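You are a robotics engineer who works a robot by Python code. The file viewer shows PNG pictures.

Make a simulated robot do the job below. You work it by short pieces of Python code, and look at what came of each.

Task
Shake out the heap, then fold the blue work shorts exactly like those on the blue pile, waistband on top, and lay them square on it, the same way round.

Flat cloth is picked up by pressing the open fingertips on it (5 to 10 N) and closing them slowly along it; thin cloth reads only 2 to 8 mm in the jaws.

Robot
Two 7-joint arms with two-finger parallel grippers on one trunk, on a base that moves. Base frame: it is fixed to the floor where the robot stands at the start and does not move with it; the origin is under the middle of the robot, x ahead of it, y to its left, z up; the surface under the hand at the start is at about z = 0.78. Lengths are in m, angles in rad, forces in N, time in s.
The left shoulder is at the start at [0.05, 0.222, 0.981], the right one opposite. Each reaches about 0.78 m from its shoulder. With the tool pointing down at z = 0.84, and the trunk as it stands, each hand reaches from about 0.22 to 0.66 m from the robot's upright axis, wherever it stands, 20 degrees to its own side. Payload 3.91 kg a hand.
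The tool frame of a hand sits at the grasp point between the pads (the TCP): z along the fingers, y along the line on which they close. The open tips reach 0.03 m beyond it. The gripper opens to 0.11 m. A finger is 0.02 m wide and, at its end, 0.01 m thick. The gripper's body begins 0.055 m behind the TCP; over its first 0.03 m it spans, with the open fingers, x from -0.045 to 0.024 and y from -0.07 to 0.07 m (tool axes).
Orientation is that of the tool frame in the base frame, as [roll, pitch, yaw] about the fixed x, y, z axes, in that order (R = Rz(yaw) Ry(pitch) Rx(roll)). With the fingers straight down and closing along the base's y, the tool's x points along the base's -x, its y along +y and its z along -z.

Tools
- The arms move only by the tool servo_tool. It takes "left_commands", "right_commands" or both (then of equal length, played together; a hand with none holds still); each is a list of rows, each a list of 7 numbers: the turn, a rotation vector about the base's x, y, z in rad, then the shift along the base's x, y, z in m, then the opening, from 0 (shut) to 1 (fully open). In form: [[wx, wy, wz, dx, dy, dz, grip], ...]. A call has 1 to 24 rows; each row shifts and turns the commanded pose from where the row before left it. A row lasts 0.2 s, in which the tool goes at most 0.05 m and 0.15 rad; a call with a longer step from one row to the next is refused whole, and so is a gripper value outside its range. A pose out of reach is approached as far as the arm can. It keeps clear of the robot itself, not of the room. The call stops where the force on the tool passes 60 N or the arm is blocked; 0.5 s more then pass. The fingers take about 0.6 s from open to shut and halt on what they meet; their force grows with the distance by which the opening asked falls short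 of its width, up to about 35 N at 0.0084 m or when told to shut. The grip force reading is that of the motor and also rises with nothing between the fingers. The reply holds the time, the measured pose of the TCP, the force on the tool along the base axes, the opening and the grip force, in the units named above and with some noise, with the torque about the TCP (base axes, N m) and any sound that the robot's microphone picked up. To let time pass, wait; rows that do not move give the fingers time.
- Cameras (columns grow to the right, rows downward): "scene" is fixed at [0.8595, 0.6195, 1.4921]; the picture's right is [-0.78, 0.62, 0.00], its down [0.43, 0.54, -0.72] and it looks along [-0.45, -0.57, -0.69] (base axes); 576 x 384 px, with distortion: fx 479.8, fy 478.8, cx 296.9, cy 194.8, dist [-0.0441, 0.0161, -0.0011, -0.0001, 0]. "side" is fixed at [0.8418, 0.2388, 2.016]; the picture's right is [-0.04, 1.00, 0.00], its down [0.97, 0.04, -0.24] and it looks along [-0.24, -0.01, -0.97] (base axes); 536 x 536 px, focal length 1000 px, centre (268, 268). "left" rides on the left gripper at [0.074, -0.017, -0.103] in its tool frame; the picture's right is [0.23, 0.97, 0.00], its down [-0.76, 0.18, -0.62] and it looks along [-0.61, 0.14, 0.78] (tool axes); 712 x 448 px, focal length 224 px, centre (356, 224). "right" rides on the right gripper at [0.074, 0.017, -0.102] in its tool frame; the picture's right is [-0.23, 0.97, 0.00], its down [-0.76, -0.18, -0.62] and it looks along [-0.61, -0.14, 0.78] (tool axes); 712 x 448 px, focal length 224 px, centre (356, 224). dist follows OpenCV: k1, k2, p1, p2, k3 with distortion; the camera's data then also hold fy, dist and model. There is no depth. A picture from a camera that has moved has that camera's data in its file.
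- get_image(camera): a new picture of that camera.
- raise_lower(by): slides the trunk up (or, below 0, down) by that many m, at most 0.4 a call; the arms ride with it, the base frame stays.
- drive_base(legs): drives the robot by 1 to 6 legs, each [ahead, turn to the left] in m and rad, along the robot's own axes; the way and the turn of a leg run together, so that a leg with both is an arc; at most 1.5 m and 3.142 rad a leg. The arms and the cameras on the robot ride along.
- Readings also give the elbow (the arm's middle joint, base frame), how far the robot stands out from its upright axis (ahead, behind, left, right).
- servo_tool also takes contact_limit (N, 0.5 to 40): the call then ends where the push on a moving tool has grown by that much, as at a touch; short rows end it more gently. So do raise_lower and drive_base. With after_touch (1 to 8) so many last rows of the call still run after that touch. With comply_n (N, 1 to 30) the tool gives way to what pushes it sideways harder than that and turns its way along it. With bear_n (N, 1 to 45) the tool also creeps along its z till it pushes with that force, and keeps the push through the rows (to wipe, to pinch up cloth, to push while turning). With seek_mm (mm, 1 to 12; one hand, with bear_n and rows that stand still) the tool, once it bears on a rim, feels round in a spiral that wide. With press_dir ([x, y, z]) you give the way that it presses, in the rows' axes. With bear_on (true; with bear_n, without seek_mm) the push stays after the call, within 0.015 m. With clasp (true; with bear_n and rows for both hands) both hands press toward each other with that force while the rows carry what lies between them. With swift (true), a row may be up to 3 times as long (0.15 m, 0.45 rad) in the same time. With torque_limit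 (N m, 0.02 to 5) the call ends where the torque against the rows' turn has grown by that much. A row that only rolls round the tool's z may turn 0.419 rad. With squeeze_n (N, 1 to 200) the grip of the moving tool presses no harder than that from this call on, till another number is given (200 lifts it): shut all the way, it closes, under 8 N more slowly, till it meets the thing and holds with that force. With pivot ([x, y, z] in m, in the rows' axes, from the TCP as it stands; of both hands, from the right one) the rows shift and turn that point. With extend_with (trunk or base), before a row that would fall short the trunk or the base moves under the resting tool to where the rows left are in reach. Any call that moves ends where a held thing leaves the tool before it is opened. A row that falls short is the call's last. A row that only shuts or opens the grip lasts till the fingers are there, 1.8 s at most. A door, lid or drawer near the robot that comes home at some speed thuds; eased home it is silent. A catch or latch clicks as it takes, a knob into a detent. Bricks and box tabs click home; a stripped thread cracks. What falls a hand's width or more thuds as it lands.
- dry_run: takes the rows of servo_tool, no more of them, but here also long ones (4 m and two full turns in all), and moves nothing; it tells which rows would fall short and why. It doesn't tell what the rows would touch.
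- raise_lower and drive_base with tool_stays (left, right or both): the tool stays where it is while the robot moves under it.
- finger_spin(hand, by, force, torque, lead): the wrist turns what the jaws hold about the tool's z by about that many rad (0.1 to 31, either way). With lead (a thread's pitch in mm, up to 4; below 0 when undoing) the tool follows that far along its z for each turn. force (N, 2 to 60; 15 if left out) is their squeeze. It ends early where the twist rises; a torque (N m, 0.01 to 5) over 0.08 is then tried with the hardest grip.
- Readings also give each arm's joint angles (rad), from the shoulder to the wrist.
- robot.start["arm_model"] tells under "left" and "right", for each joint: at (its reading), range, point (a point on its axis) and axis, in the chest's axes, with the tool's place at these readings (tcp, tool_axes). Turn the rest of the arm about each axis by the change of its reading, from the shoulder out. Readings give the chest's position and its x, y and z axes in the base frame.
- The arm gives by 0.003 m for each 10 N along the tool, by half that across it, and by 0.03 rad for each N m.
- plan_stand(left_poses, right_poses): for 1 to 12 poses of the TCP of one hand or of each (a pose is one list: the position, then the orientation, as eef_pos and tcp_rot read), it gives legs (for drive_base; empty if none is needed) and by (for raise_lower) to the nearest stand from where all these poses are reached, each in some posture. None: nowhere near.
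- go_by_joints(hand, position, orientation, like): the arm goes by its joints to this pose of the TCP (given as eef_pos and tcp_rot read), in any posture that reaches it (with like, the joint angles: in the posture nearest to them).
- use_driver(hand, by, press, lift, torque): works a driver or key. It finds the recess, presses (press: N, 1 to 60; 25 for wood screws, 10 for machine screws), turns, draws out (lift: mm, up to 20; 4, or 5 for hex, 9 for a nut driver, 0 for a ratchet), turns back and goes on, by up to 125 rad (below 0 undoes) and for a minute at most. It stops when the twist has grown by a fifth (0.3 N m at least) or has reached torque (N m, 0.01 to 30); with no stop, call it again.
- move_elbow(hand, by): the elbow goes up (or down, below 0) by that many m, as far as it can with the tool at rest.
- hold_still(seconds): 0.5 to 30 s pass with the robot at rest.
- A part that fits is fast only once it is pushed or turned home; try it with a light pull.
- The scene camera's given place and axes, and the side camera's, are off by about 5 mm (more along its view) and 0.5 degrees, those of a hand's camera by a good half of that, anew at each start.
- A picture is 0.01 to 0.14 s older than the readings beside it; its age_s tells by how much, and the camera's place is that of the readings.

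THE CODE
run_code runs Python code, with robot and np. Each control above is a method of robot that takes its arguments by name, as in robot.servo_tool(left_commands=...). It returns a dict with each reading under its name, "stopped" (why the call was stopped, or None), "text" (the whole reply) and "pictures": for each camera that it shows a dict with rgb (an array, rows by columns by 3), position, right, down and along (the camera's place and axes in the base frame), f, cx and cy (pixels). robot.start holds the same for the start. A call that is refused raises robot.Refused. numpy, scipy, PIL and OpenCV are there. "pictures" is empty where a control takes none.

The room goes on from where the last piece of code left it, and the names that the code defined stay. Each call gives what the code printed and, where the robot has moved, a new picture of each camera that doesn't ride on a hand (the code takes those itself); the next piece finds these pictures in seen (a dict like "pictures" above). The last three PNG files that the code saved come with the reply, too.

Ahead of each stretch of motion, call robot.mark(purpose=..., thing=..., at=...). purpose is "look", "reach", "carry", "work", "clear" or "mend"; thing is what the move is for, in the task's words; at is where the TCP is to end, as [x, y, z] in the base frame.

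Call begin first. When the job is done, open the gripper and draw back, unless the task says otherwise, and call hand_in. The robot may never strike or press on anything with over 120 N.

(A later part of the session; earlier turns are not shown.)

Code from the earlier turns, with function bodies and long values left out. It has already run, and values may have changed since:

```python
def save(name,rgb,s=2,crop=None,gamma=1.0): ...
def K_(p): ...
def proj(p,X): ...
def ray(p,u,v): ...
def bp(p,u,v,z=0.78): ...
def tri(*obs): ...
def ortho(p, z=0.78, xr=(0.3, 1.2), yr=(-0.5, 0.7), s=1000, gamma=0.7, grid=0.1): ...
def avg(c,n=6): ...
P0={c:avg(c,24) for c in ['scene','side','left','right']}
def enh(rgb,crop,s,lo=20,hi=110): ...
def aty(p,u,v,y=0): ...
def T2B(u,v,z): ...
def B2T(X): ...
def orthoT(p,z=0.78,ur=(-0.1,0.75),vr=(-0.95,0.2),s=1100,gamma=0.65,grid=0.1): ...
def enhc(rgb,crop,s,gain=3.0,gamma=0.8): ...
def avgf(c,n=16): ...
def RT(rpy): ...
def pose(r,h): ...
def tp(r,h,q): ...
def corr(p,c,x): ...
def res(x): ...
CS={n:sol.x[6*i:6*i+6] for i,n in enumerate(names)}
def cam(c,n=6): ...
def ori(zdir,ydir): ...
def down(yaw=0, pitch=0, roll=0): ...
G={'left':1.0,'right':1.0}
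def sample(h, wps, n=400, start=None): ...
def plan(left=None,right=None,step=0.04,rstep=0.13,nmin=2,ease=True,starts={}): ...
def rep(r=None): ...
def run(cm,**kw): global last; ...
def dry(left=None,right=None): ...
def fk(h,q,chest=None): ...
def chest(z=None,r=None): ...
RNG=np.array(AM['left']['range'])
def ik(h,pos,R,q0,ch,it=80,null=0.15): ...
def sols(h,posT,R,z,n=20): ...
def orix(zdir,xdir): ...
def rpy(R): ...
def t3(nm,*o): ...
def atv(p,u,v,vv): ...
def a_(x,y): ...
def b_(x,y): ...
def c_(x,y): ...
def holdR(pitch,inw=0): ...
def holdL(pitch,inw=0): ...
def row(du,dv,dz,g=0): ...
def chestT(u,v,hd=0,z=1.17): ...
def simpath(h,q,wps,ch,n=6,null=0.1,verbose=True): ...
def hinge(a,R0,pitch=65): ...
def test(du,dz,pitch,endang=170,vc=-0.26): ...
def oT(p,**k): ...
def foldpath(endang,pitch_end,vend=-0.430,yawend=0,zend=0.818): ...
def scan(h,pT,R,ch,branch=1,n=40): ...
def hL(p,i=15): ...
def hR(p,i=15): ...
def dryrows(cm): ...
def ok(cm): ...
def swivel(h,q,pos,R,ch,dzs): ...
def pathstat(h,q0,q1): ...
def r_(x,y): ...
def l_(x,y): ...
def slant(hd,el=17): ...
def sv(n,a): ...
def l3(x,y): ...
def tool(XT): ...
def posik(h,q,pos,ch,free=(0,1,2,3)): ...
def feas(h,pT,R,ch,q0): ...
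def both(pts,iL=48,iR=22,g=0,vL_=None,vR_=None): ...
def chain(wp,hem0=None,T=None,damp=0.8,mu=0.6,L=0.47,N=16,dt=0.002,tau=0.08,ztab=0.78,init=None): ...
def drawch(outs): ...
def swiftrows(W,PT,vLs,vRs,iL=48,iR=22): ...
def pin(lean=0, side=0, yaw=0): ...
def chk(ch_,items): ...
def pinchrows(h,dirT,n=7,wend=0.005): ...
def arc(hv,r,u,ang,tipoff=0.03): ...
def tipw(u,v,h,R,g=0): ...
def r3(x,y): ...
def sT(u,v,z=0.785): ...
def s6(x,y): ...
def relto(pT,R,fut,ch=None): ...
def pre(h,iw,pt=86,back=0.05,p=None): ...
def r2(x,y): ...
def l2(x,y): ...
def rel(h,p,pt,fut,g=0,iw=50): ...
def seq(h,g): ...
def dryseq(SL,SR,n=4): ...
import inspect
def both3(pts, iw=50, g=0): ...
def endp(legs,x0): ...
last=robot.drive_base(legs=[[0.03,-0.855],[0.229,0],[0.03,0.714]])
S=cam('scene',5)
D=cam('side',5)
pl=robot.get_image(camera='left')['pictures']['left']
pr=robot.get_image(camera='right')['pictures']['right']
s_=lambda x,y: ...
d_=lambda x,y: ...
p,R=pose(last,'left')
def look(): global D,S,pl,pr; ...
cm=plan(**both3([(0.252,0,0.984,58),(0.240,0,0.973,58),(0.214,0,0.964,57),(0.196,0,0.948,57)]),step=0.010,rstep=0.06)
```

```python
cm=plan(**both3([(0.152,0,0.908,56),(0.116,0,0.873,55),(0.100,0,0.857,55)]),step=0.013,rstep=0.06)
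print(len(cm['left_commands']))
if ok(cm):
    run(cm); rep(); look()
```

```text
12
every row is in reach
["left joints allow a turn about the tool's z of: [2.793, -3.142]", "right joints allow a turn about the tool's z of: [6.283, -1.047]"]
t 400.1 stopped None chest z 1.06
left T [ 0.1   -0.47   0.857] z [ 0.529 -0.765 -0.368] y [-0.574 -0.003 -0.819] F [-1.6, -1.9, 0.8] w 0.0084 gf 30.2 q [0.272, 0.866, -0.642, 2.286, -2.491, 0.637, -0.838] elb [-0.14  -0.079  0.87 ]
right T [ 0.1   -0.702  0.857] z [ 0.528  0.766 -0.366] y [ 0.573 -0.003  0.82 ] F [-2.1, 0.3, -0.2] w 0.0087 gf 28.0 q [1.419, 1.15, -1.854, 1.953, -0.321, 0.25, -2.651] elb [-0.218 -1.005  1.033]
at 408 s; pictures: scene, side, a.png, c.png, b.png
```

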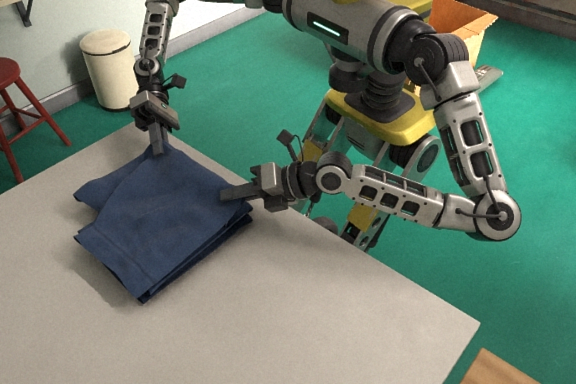

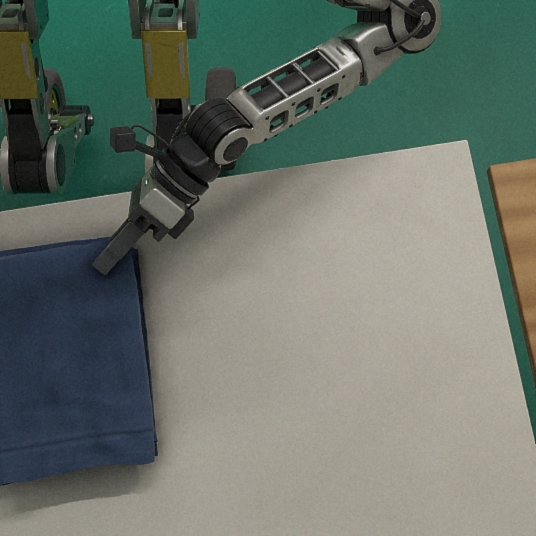

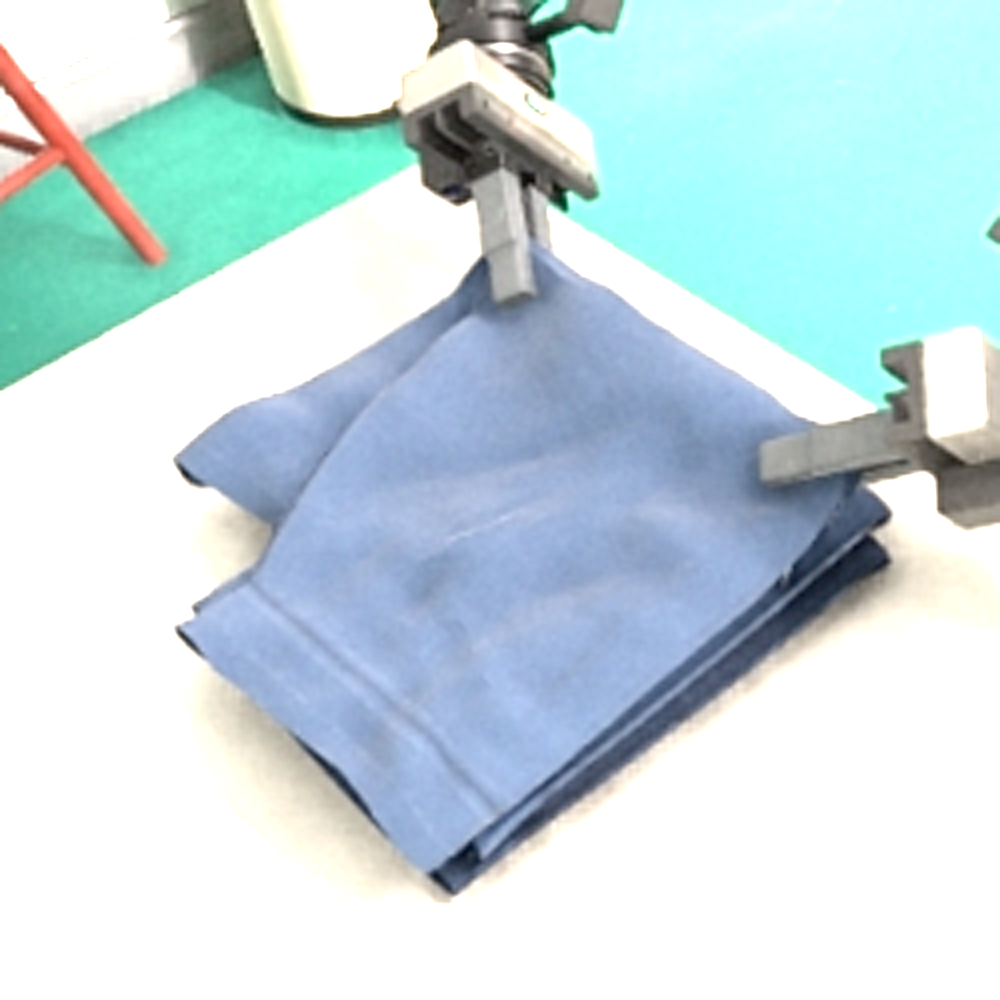

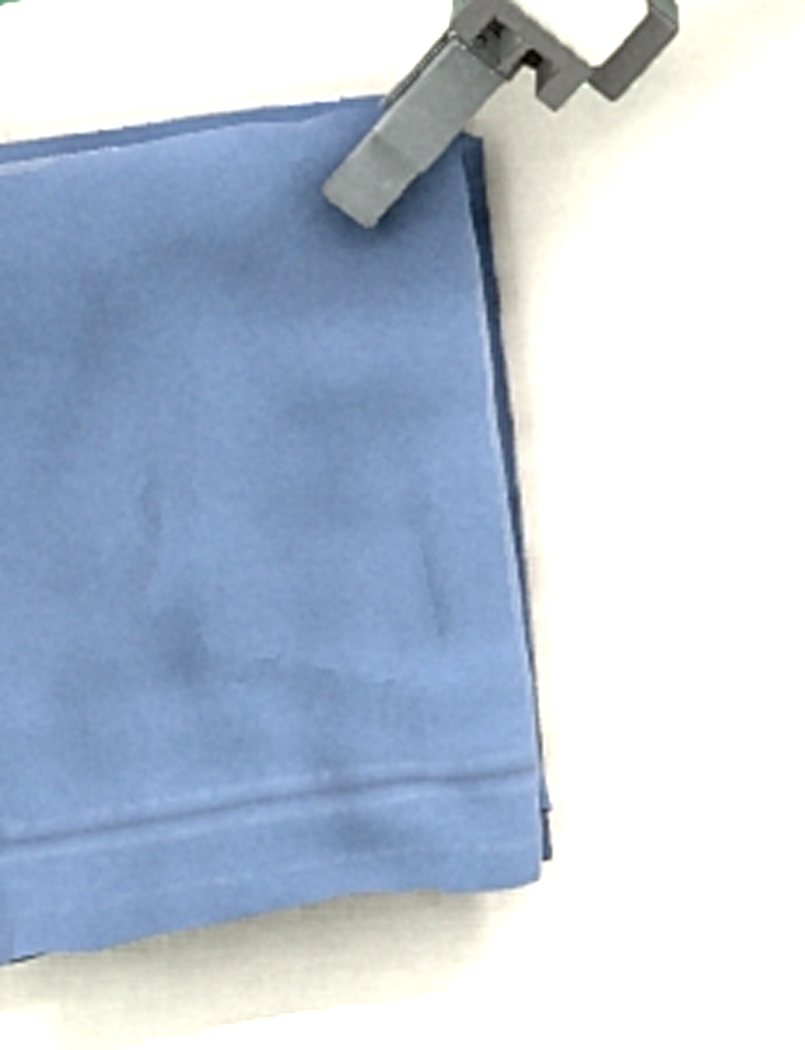

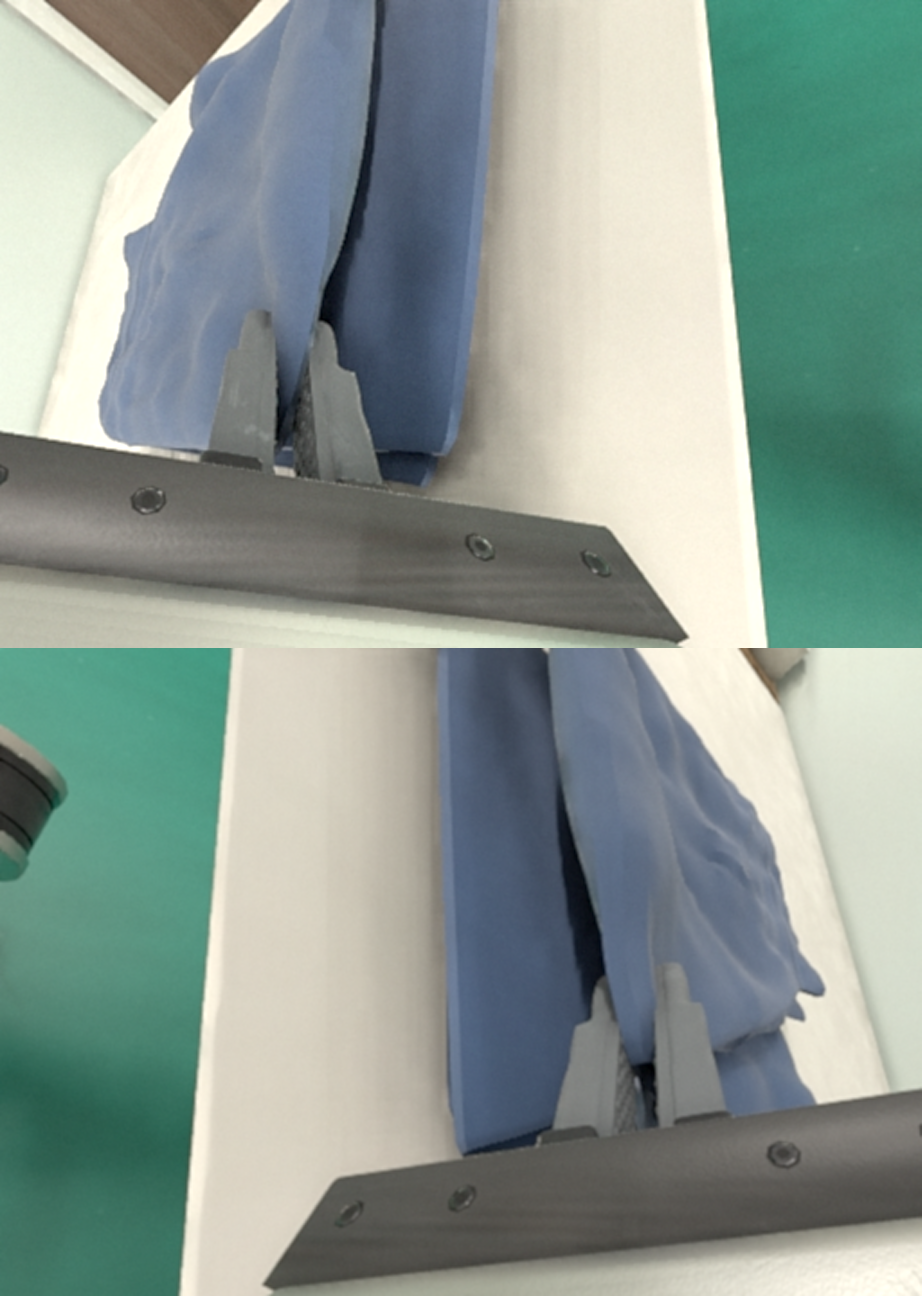

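```python
s_=lambda x,y:(S,30+(x+0.5)/4-0.5,80+(y+0.5)/4-0.5)
d_=lambda x,y:(D,(x+0.5)/3.5-0.5,210+(y+0.5)/3.5-0.5)
t3('waist left',s_(428,875),d_(540,880))
t3('pile far-left top',s_(482,858),d_(551,808))
def onz(p,x,y,z):
    from scipy.optimize import least_squares
    r=least_squares(lambda w:np.array(proj(p,T2B(w[0],w[1],z))).ravel()-[x,y],[0.2,-0.6]); return r.x.round(3)
for nm,px in dict(wr_top=(177,629),wr_low=(194,608),hem=(175,459)).items():
    _,x,y=s_(*px); print(nm,[onz(S,x,y,z) for z in (0.80,0.81,0.82)])
S0=corr(P0['scene'],'scene',CS['scene'])
a=oT(S,z=0.812,ur=(0,0.42),vr=(-0.82,-0.40),s=1400,gain=2.2,grid=0.05); b=oT(S0,z=0.80,ur=(0,0.42),vr=(-0.82,-0.40),s=1400,gain=2.2,grid=0.05)
sv('a',np.hstack([a,b]))
```

```text
waist left [ 0.351 -0.461  0.803] [0.0004, 0.0004]
pile far-left top [ 0.327 -0.456  0.796] [0.0007, 0.0007]
wr_top [array([ 0.344, -0.667]), array([ 0.347, -0.657]), array([ 0.35 , -0.646])]
wr_low [array([ 0.332, -0.673]), array([ 0.335, -0.662]), array([ 0.337, -0.652])]
hem [array([ 0.282, -0.772]), array([ 0.286, -0.76 ]), array([ 0.289, -0.748])]
at 408 s; pictures: a.png
```

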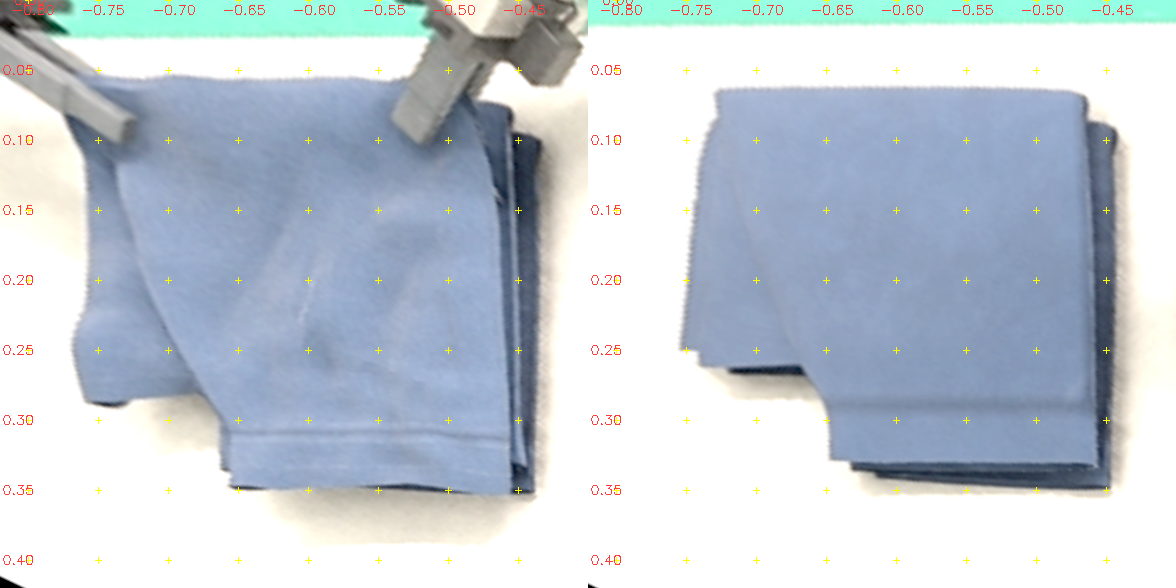

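```python
cm=plan(**both3([(0.088,0.005,0.847,54.5),(0.078,0.008,0.839,54)]),step=0.007,rstep=0.06)
print(len(cm['left_commands']))
def cmp_(z=0.812):
    a=oT(S,z=z,ur=(0,0.42),vr=(-0.82,-0.40),s=1400,gain=2.2,grid=0.05); b=oT(S0,z=0.80,ur=(0,0.42),vr=(-0.82,-0.40),s=1400,gain=2.2,grid=0.05)
    return np.hstack([a,b])
if ok(cm):
    run(cm); rep(); look(); sv('b',cmp_())
```

```text
6
every row is in reach
["left joints allow a turn about the tool's z of: [2.618, -3.142]", "right joints allow a turn about the tool's z of: [6.283, -1.047]"]
t 413.4 stopped None chest z 1.06
left T [ 0.079 -0.462  0.84 ] z [ 0.517 -0.766 -0.382] y [-0.588  0.006 -0.809] F [0.7, -0.1, 1.6] w 0.0084 gf 30.8 q [0.176, 0.904, -0.63, 2.321, -2.527, 0.592, -0.833] elb [-0.16  -0.068  0.872]
right T [ 0.078 -0.694  0.84 ] z [ 0.523  0.764 -0.379] y [ 0.589 -0.002  0.808] F [-1.7, -0.4, -0.2] w 0.0087 gf 27.4 q [1.358, 1.178, -1.852, 2.018, -0.339, 0.199, -2.674] elb [-0.227 -1.007  1.027]
at 415 s; pictures: scene, side, a.png, c.png, b.png
```

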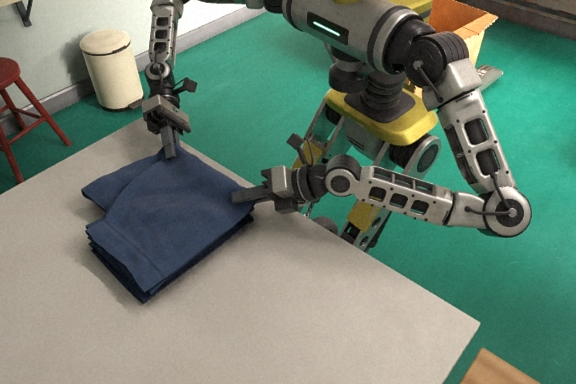

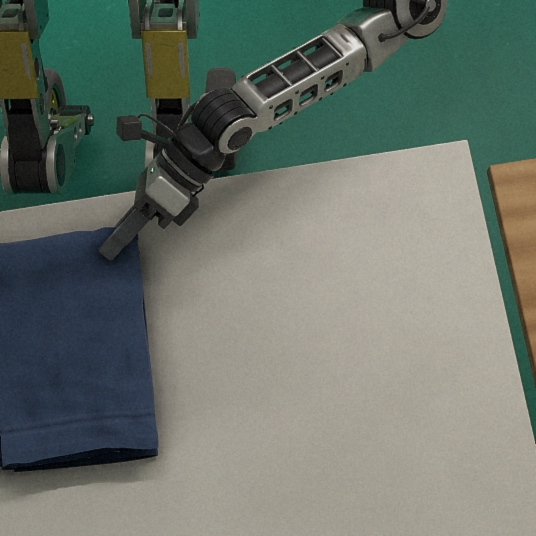

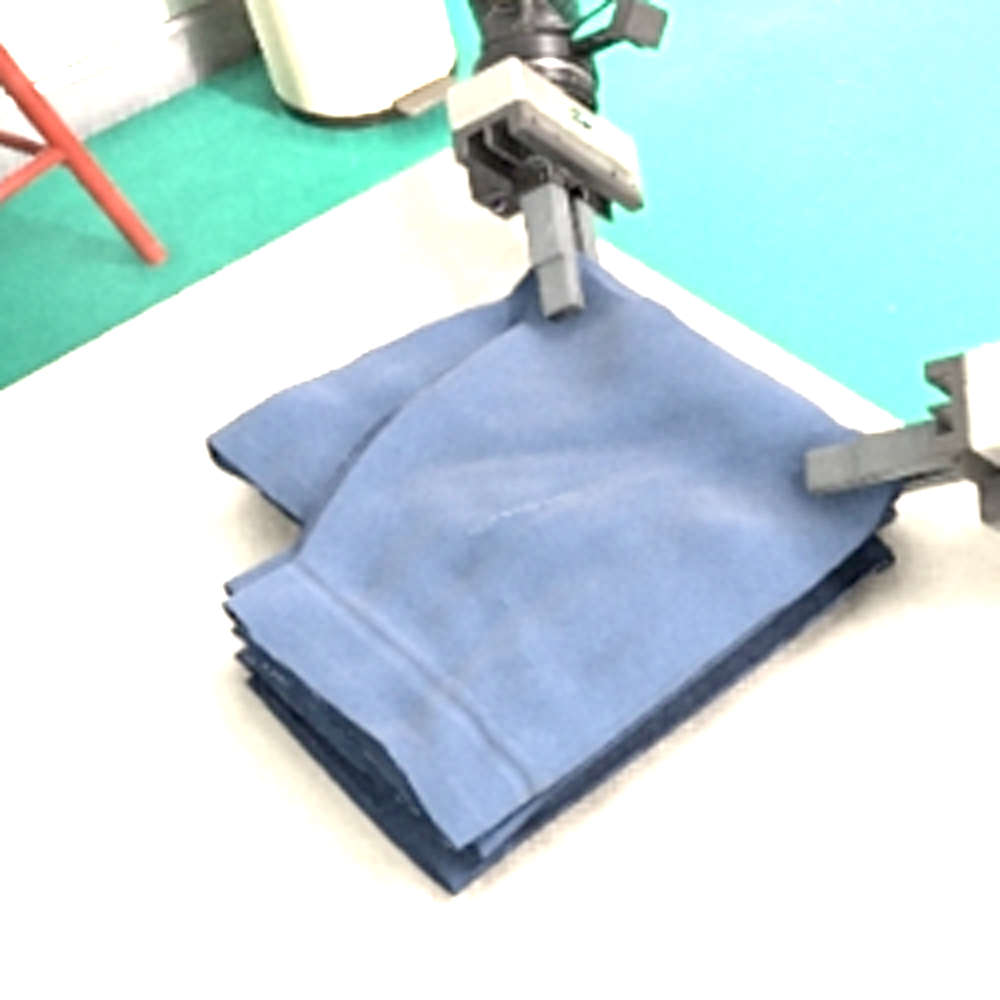

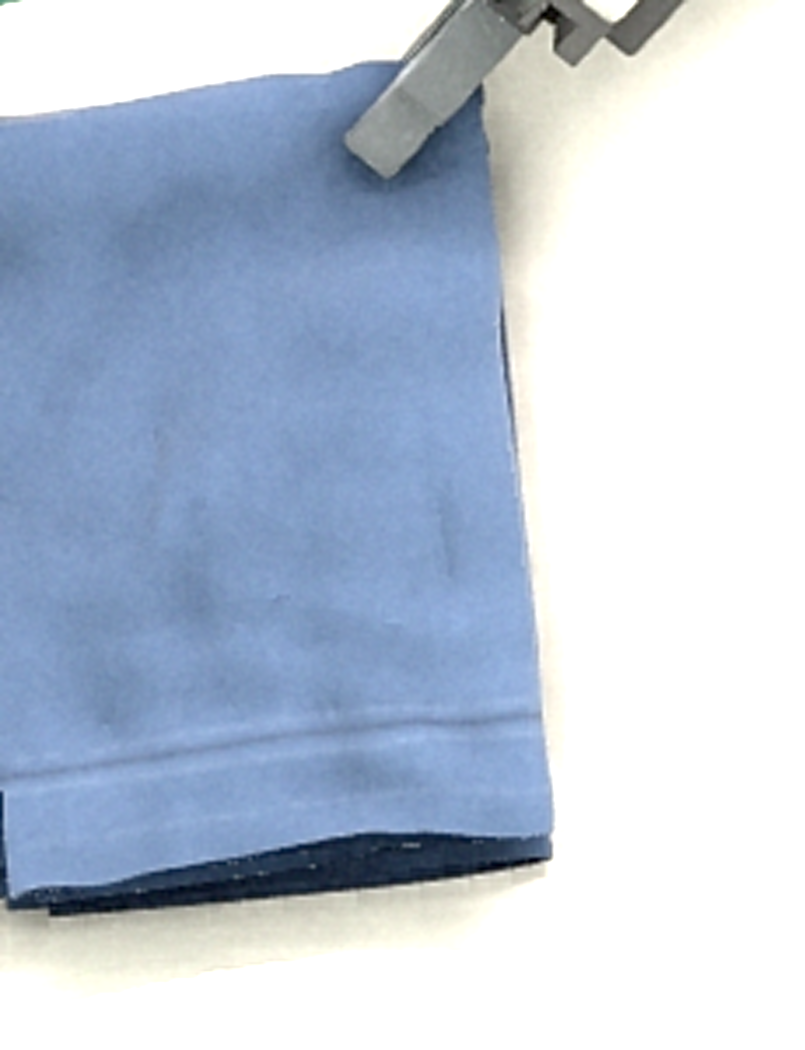

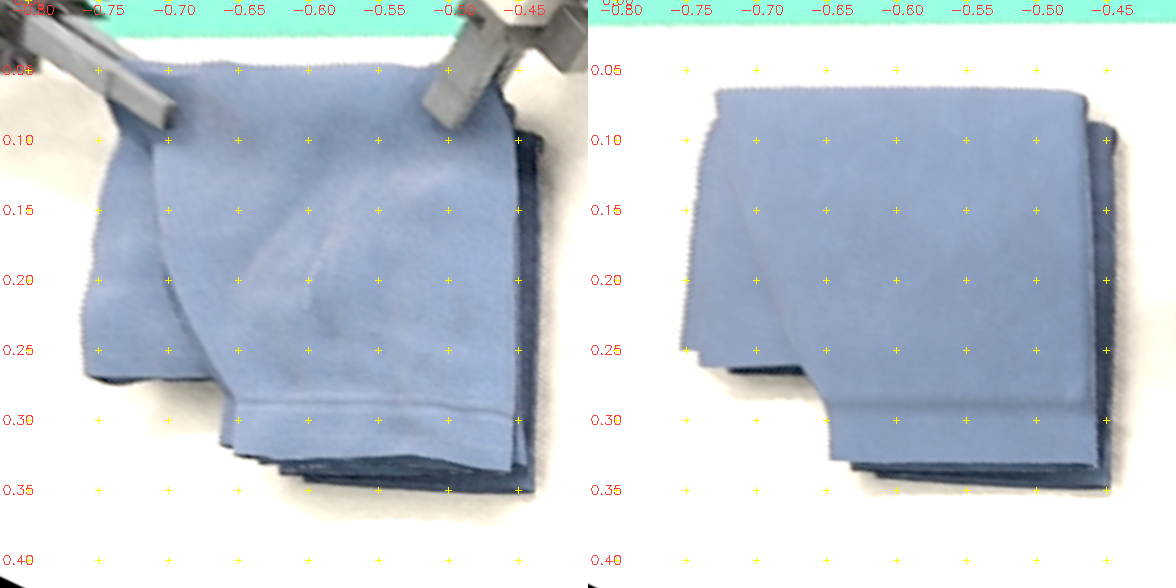

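```python
pL=np.array([0.080,-0.464,0.839]); pR=np.array([0.080,-0.696,0.839])
dL=np.array([-0.50,0.866,0]); dR=np.array([-0.50,-0.866,0])
RL,RR=holdL(54,50),holdR(54,50)
cm1=plan(left=[(pL,RL,0.24)],right=[(pR,RR,0.24)],nmin=3)
for k in cm1:
    for r_ in cm1[k]: r_[6]=0.24
G0=dict(G); G['left']=G['right']=0.24
cm2=plan(left=[(pL+0.025*dL,RL,0.24),(pL+0.055*dL+[0,0,0.002],RL,0.26)],right=[(pR+0.025*dR,RR,0.24),(pR+0.055*dR+[0,0,0.002],RR,0.26)],step=0.009,starts=dict(left=(T2B(*pL),RL),right=(T2B(*pR),RR)))
G.update(G0)
cm={k:cm1[k]+[[0,0,0,0,0,0,0.24]]+cm2[k] for k in cm1}
print(len(cm['left_commands']),RNG)
if ok(cm):
    robot.mark(purpose='clear',thing='folded blue work shorts',at=T2B(*(pL+0.055*dL)).tolist())
    run(cm); rep(); look(); sv('b',cmp_())
```

```text
12 [[-1.152  2.967]
 [-0.401  2.566]
 [-2.566  2.566]
 [ 0.035  2.513]
 [-2.862  2.862]
 [-2.007  2.007]
 [-3.002  3.002]]
every row is in reach
["left joints allow a turn about the tool's z of: [2.618, -4.363]", "right joints allow a turn about the tool's z of: [6.283, -0.873]"]
t 418.4 stopped None chest z 1.0589
left T [ 0.052 -0.416  0.84 ] z [ 0.52  -0.765 -0.381] y [-0.592 -0.001 -0.806] F [-0.4, -0.8, 0.5] w 0.0294 gf 0.1 q [-0.065, 1.131, -0.473, 2.414, -2.529, 0.412, -0.764] elb [-0.193 -0.023  0.923]
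right T [ 0.053 -0.744  0.84 ] z [ 0.516  0.768 -0.379] y [0.588 0.004 0.809] F [-1.7, 0.0, -1.0] w 0.0267 gf 0.0 q [1.22, 1.347, -1.703, 2.012, -0.365, 0.375, -2.716] elb [-0.278 -1.017  1.027]
at 418 s; pictures: scene, side, a.png, c.png, b.png
```

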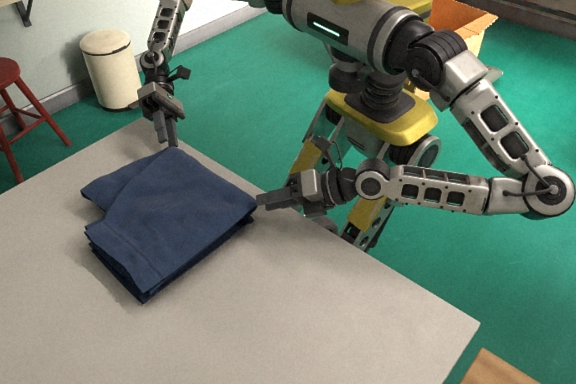

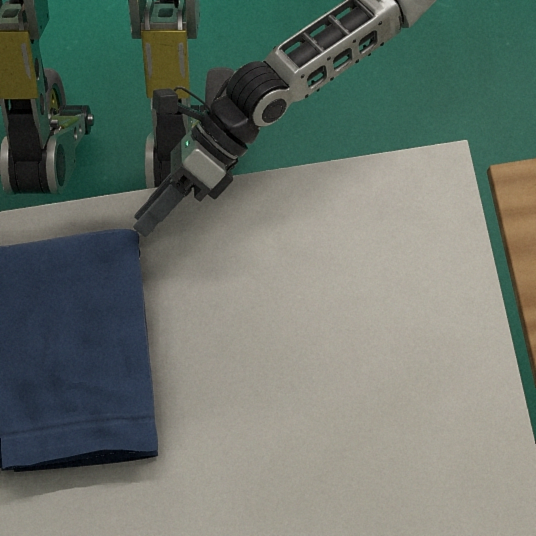

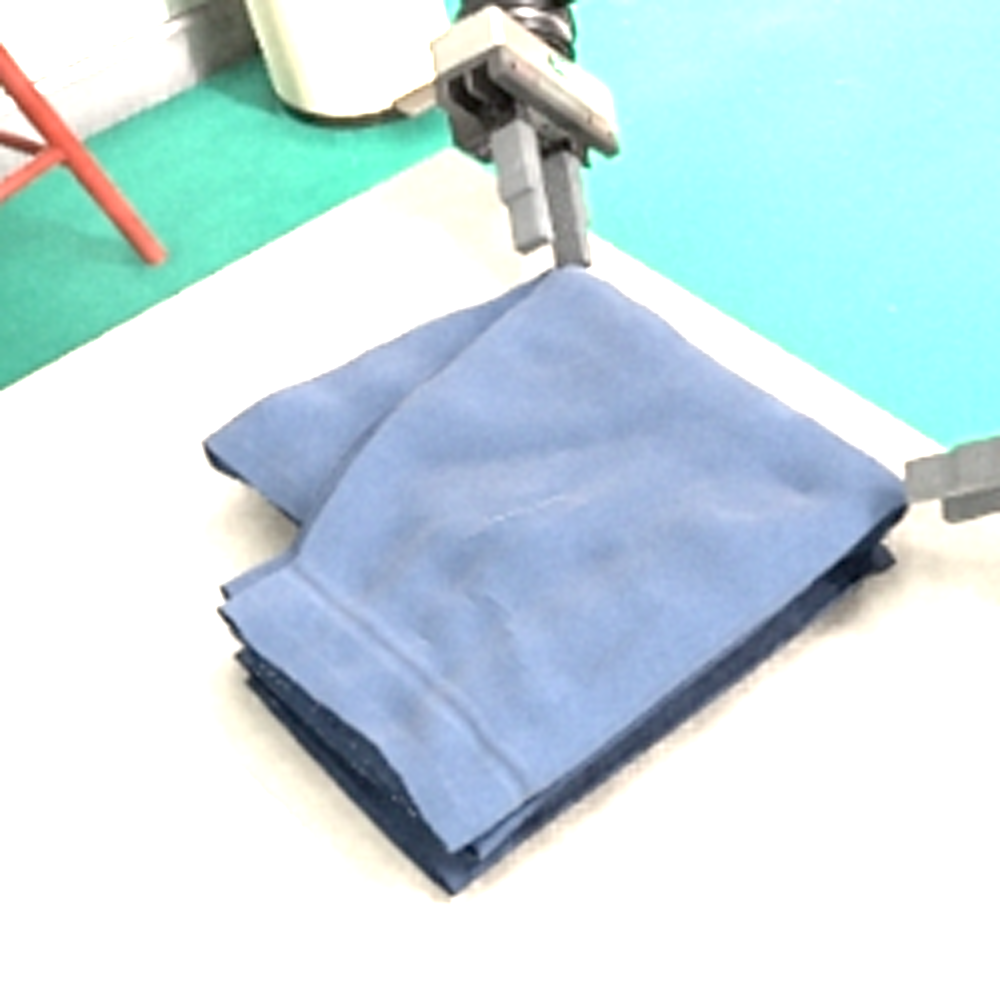

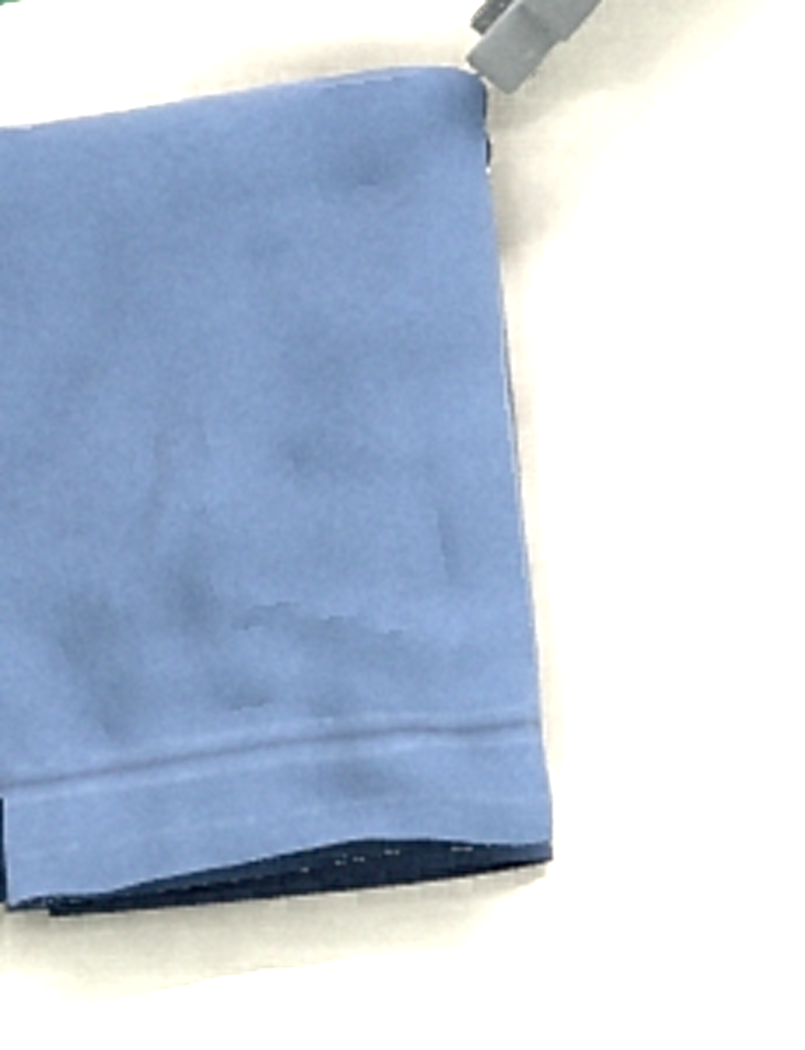

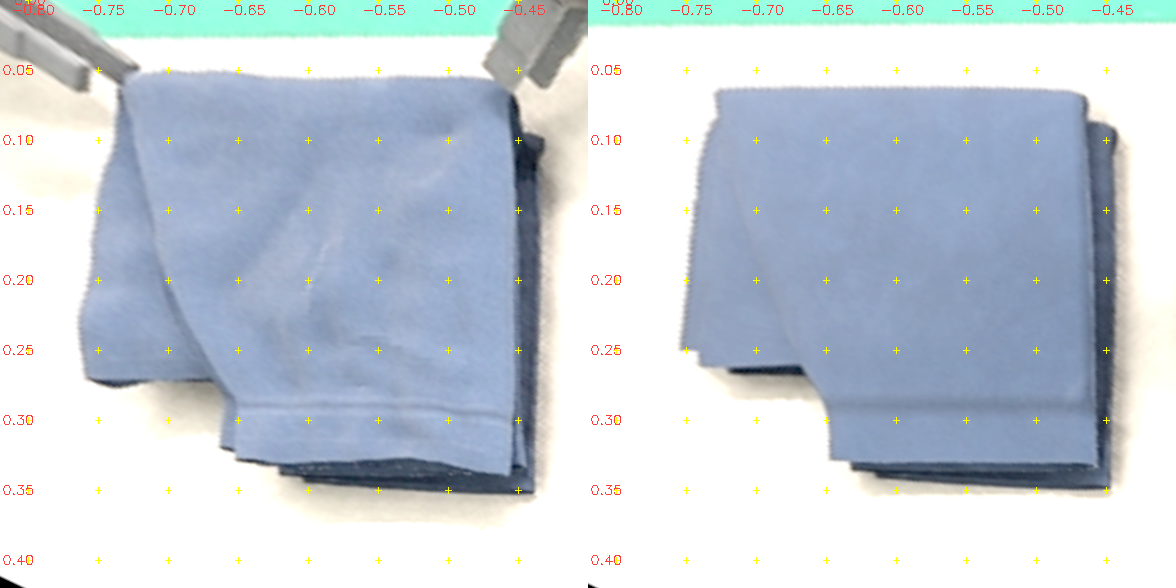

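```python
pl=cam('left',4); pr=cam('right',4)
sv('a',enhc(pl['rgb'],(220,0,520,280),3.5,gain=2.0))
sv('b',enhc(pr['rgb'],(200,0,500,280),3.5,gain=2.0))
s_=lambda x,y:(S,30+(x+0.5)/4-0.5,80+(y+0.5)/4-0.5)
d_=lambda x,y:(D,(x+0.5)/3.5-0.5,210+(y+0.5)/3.5-0.5)
t3('waist left',s_(452,852),d_(551,845))
t3('waist right top',s_(219,609),d_(8,906))
t3('fold left',s_(907,502),d_(484,82))
```

```text
waist left [ 0.34  -0.455  0.814] [0.0006, 0.0006]
waist right top [ 0.333 -0.635  0.828] [0.0006, 0.0006]
fold left [ 0.076 -0.444  0.828] [0.0009, 0.0009]
at 418 s; pictures: a.png, b.png
```

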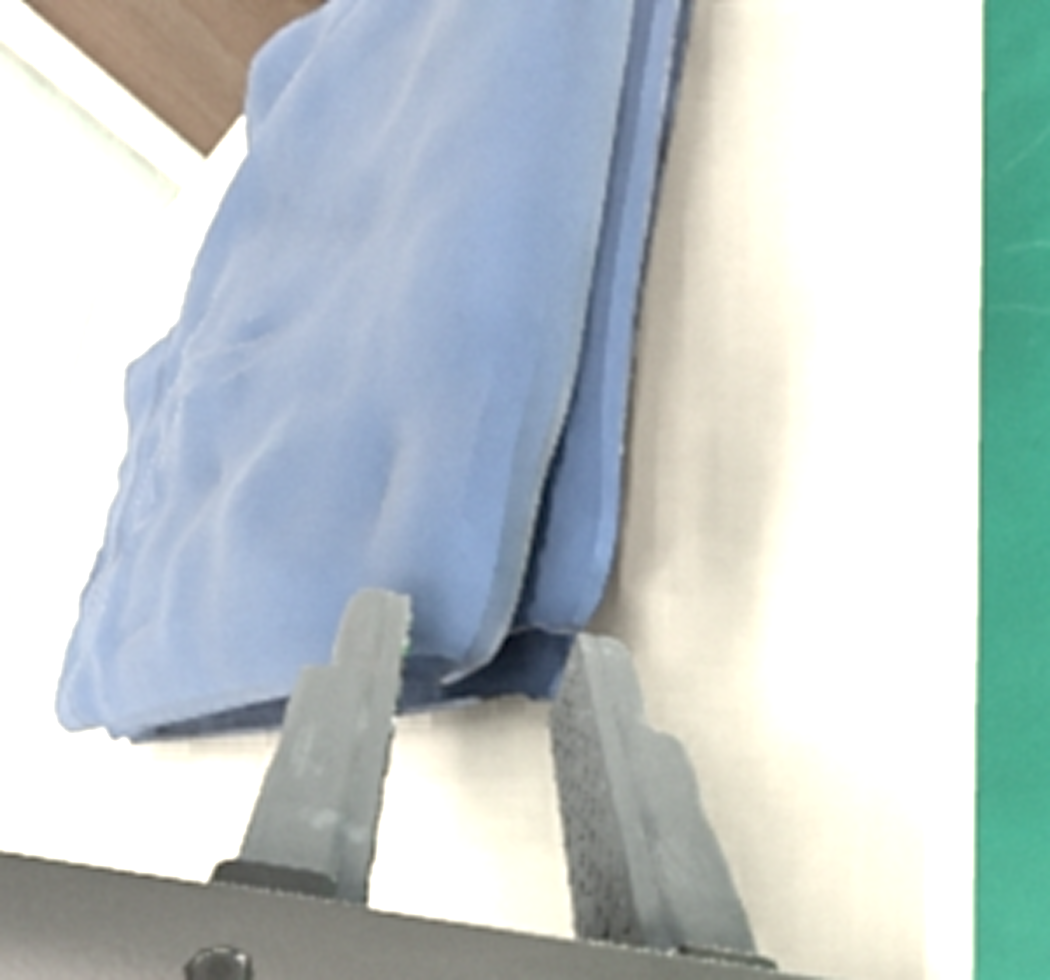

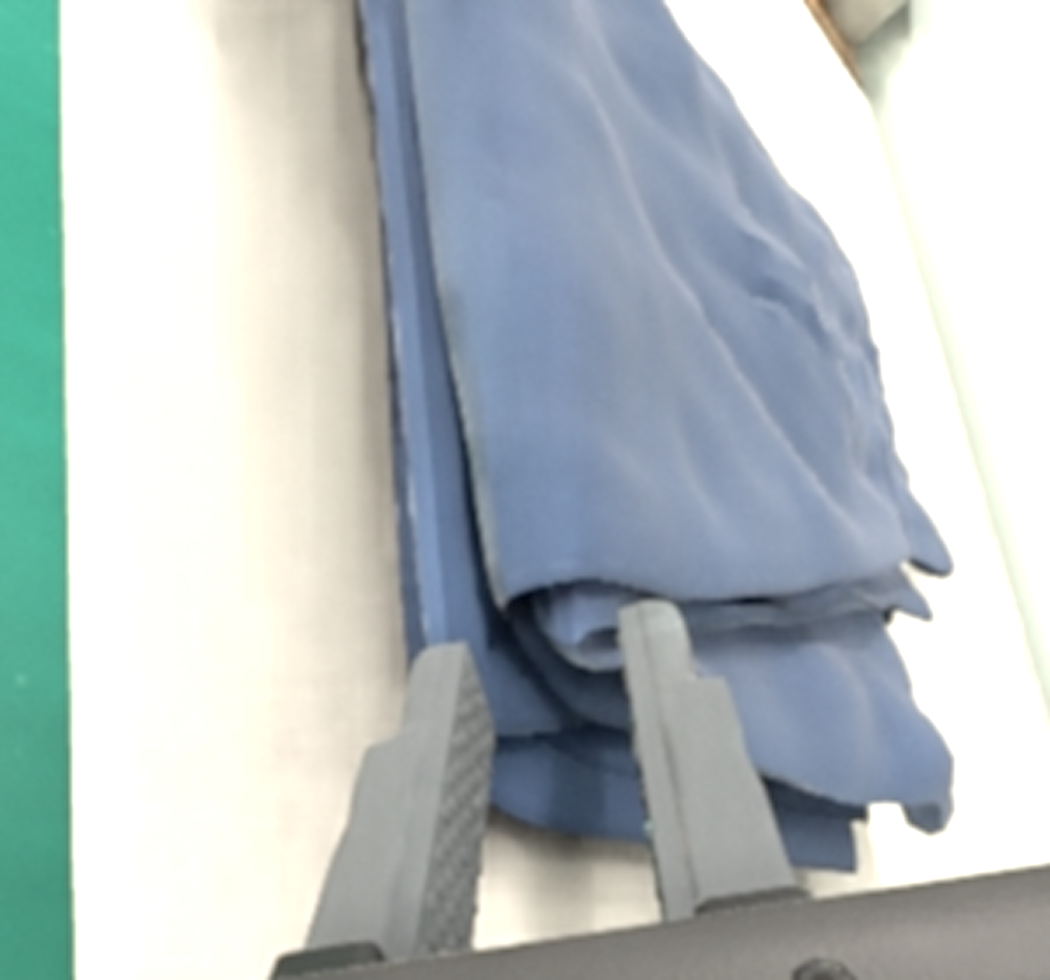

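```python
S=cam('scene',8); D=cam('side',8)
D0=corr(P0['side'],'side',CS['side'])
kw=dict(ur=(0.02,0.38),vr=(-0.80,-0.40),s=1500,gain=2.2,grid=0.05)
top=np.hstack([oT(S,z=0.824,**kw),oT(S0,z=0.798,**kw)])
bot=np.hstack([oT(D,z=0.824,**kw),oT(D0,z=0.798,**kw)])
sv('a',np.vstack([top,bot]))
sv('b',np.hstack([enhc(S['rgb'],(70,135,270,315),3.2,gain=2.4),enhc(S0['rgb'],(70,135,270,315),3.2,gain=2.4)]))
```

```text
at 418 s; pictures: a.png, b.png
```

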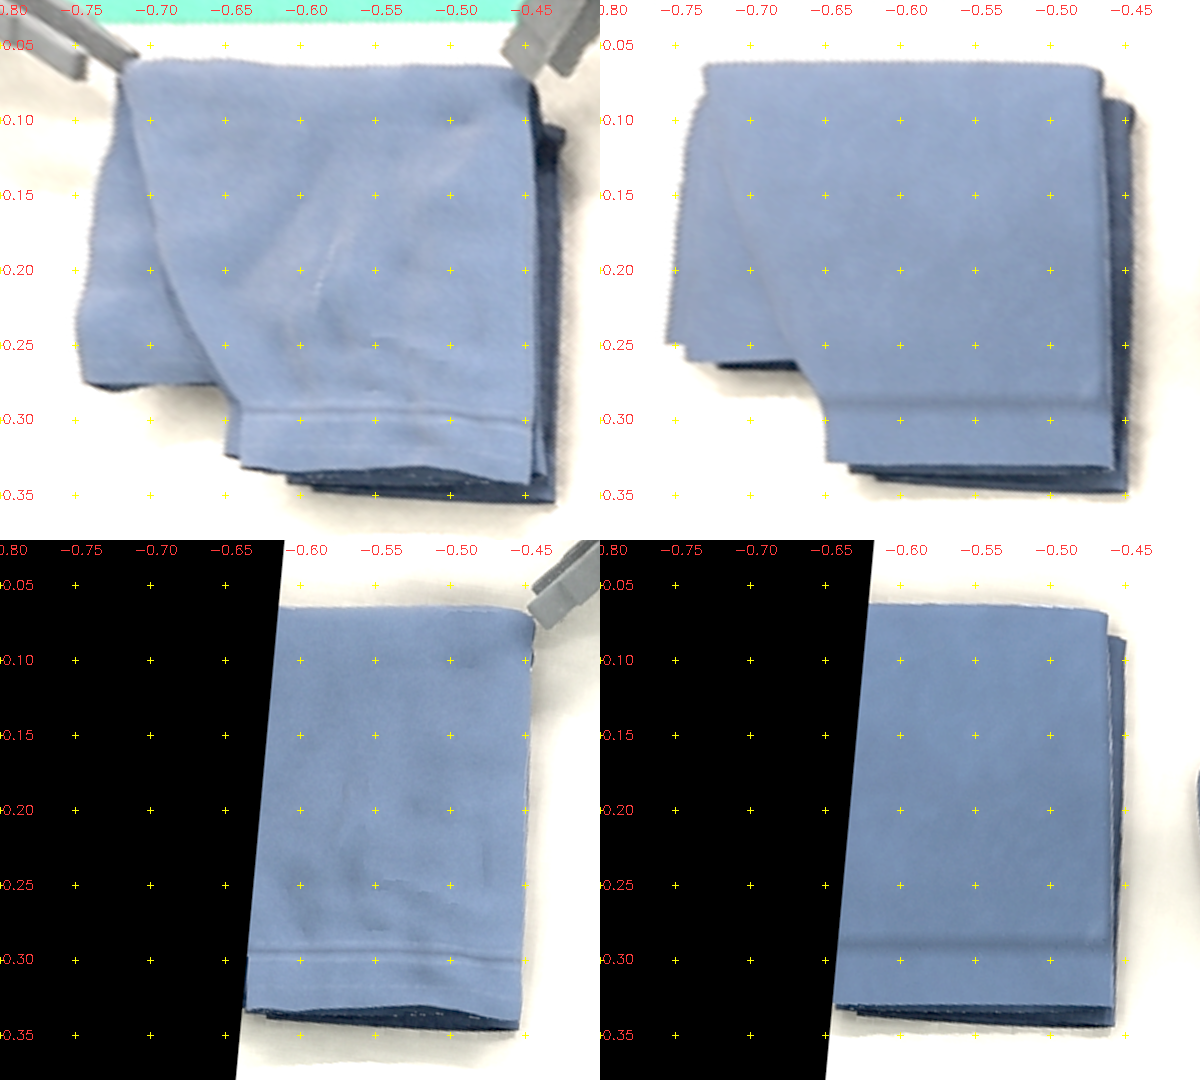

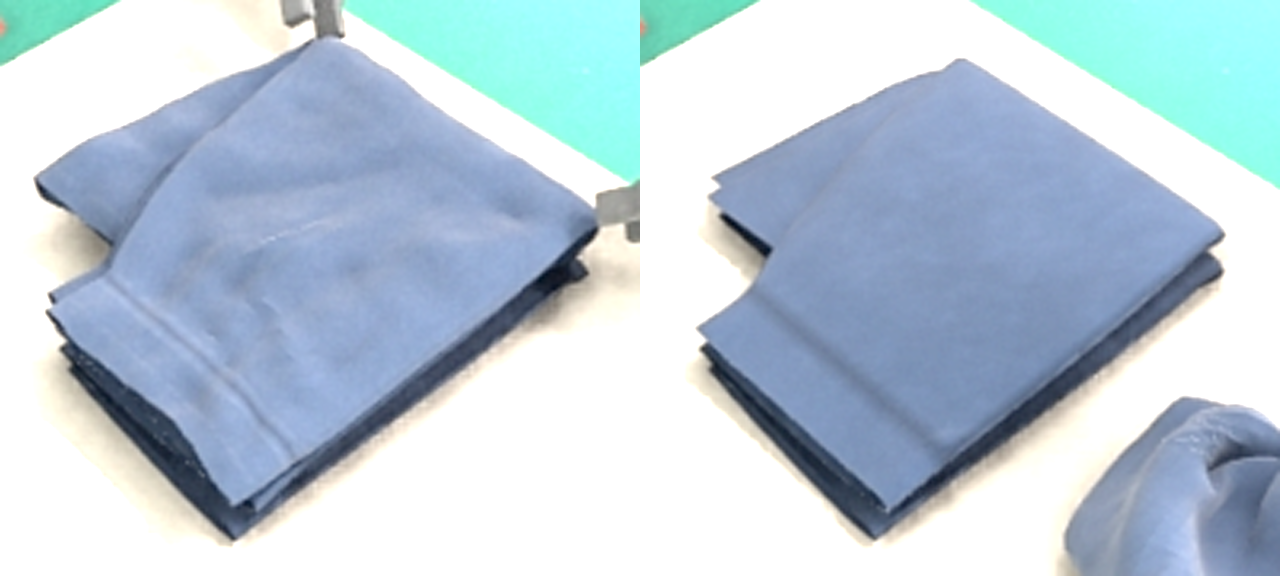

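```python
G['left']=G['right']=0.26
cm=plan(left=[((0.040,-0.392,0.858),holdL(54,50),0.28),((0.032,-0.360,0.915),holdL(54,46),0.7),((0.03,-0.32,0.99),holdL(54,40),1.0)],
        right=[((0.040,-0.768,0.858),holdR(54,50),0.28),((0.032,-0.795,0.915),holdR(54,46),0.7),((0.03,-0.82,0.99),holdR(54,40),1.0)],step=0.025,rstep=0.08)
print(len(cm['left_commands']))
if ok(cm):
    robot.mark(purpose='clear',thing='folded blue work shorts',at=T2B(0.03,-0.32,0.99).tolist())
    run(cm); rep()
    S=cam('scene',8); D=cam('side',8); pl=cam('left',3); pr=cam('right',3)
    sv('a',np.hstack([enhc(S['rgb'],(70,135,270,315),3.2,gain=2.4),enhc(S0['rgb'],(70,135,270,315),3.2,gain=2.4)]))
    sv('b',np.vstack([enhc(pl['rgb'],(200,0,712,300),2,gain=1.6),enhc(pr['rgb'],(0,0,512,300),2,gain=1.6)]))
    sv('c',np.hstack([enhc(S['rgb'],(0,0,576,384),1.2,gain=1.5),enhc(S0['rgb'],(0,0,576,384),1.2,gain=1.5)]))
```

```text
9
left hand would fall short: row 3, 4, 5, 6, 7, 8, 9 (row 3: joint 4 at its end (1 is at the shoulder); short by 0.009 m and 0.017 rad; the last pose is in reach with the trunk moved by -0.15 m; with extend_with the robot looks for a place from which the rows a
at 418 s; pictures: scene, side
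```

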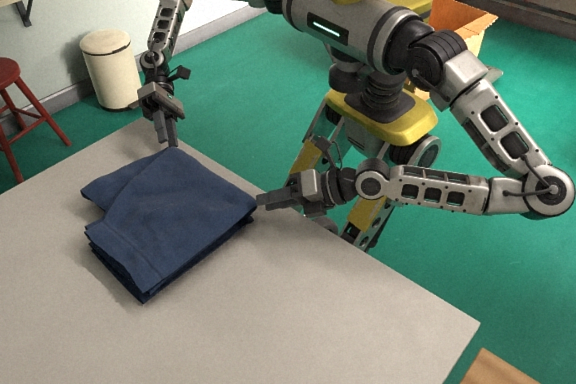

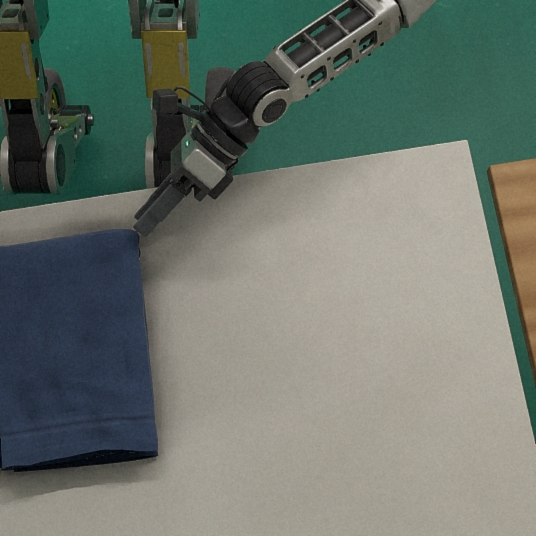

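```python
cm=plan(left=[((0.053,-0.385,0.855),holdL(54,50),0.28),((0.078,-0.33,0.905),holdL(54,48),0.7),((0.115,-0.27,0.965),holdL(54,45),1.0)],
        right=[((0.045,-0.770,0.858),holdR(54,50),0.28),((0.045,-0.80,0.915),holdR(54,48),0.7),((0.05,-0.835,0.975),holdR(54,45),1.0)],step=0.027,rstep=0.08)
print(len(cm['left_commands']))
if ok(cm):
    robot.mark(purpose='clear',thing='folded blue work shorts',at=T2B(0.115,-0.27,0.965).tolist())
    run(cm); rep()
    S=cam('scene',8); D=cam('side',8); pl=cam('left',3); pr=cam('right',3)
    sv('a',np.hstack([enhc(S['rgb'],(70,135,270,315),3.2,gain=2.4),enhc(S0['rgb'],(70,135,270,315),3.2,gain=2.4)]))
    sv('b',np.vstack([enhc(pl['rgb'],(200,0,712,300),2,gain=1.6),enhc(pr['rgb'],(0,0,512,300),2,gain=1.6)]))
    sv('c',np.hstack([enhc(S['rgb'],(0,0,576,384),1.2,gain=1.5),enhc(S0['rgb'],(0,0,576,384),1.2,gain=1.5)]))
```

```text
9
every row is in reach
["left joints allow a turn about the tool's z of: [1.396, -4.538]", "right joints allow a turn about the tool's z of: [5.061, -0.698]"]
t 421.9 stopped None chest z 1.0601
left T [ 0.115 -0.27   0.965] z [ 0.568 -0.711 -0.414] y [-0.588  0.001 -0.809] F [-0.6, -1.9, 0.7] w 0.1101 gf 0.0 q [-0.754, 1.271, 0.827, 2.239, -1.26, 0.668, -1.585] elb [-0.239  0.007  0.997]
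right T [ 0.05  -0.835  0.974] z [ 0.573  0.708 -0.413] y [ 0.586 -0.001  0.811] F [-1.7, -0.8, -1.0] w 0.1098 gf 0.0 q [1.471, 1.59, -1.499, 1.988, -0.632, 0.742, -2.199] elb [-0.343 -1.019  1.06 ]
at 422 s; pictures: scene, side, a.png, b.png, c.png
```

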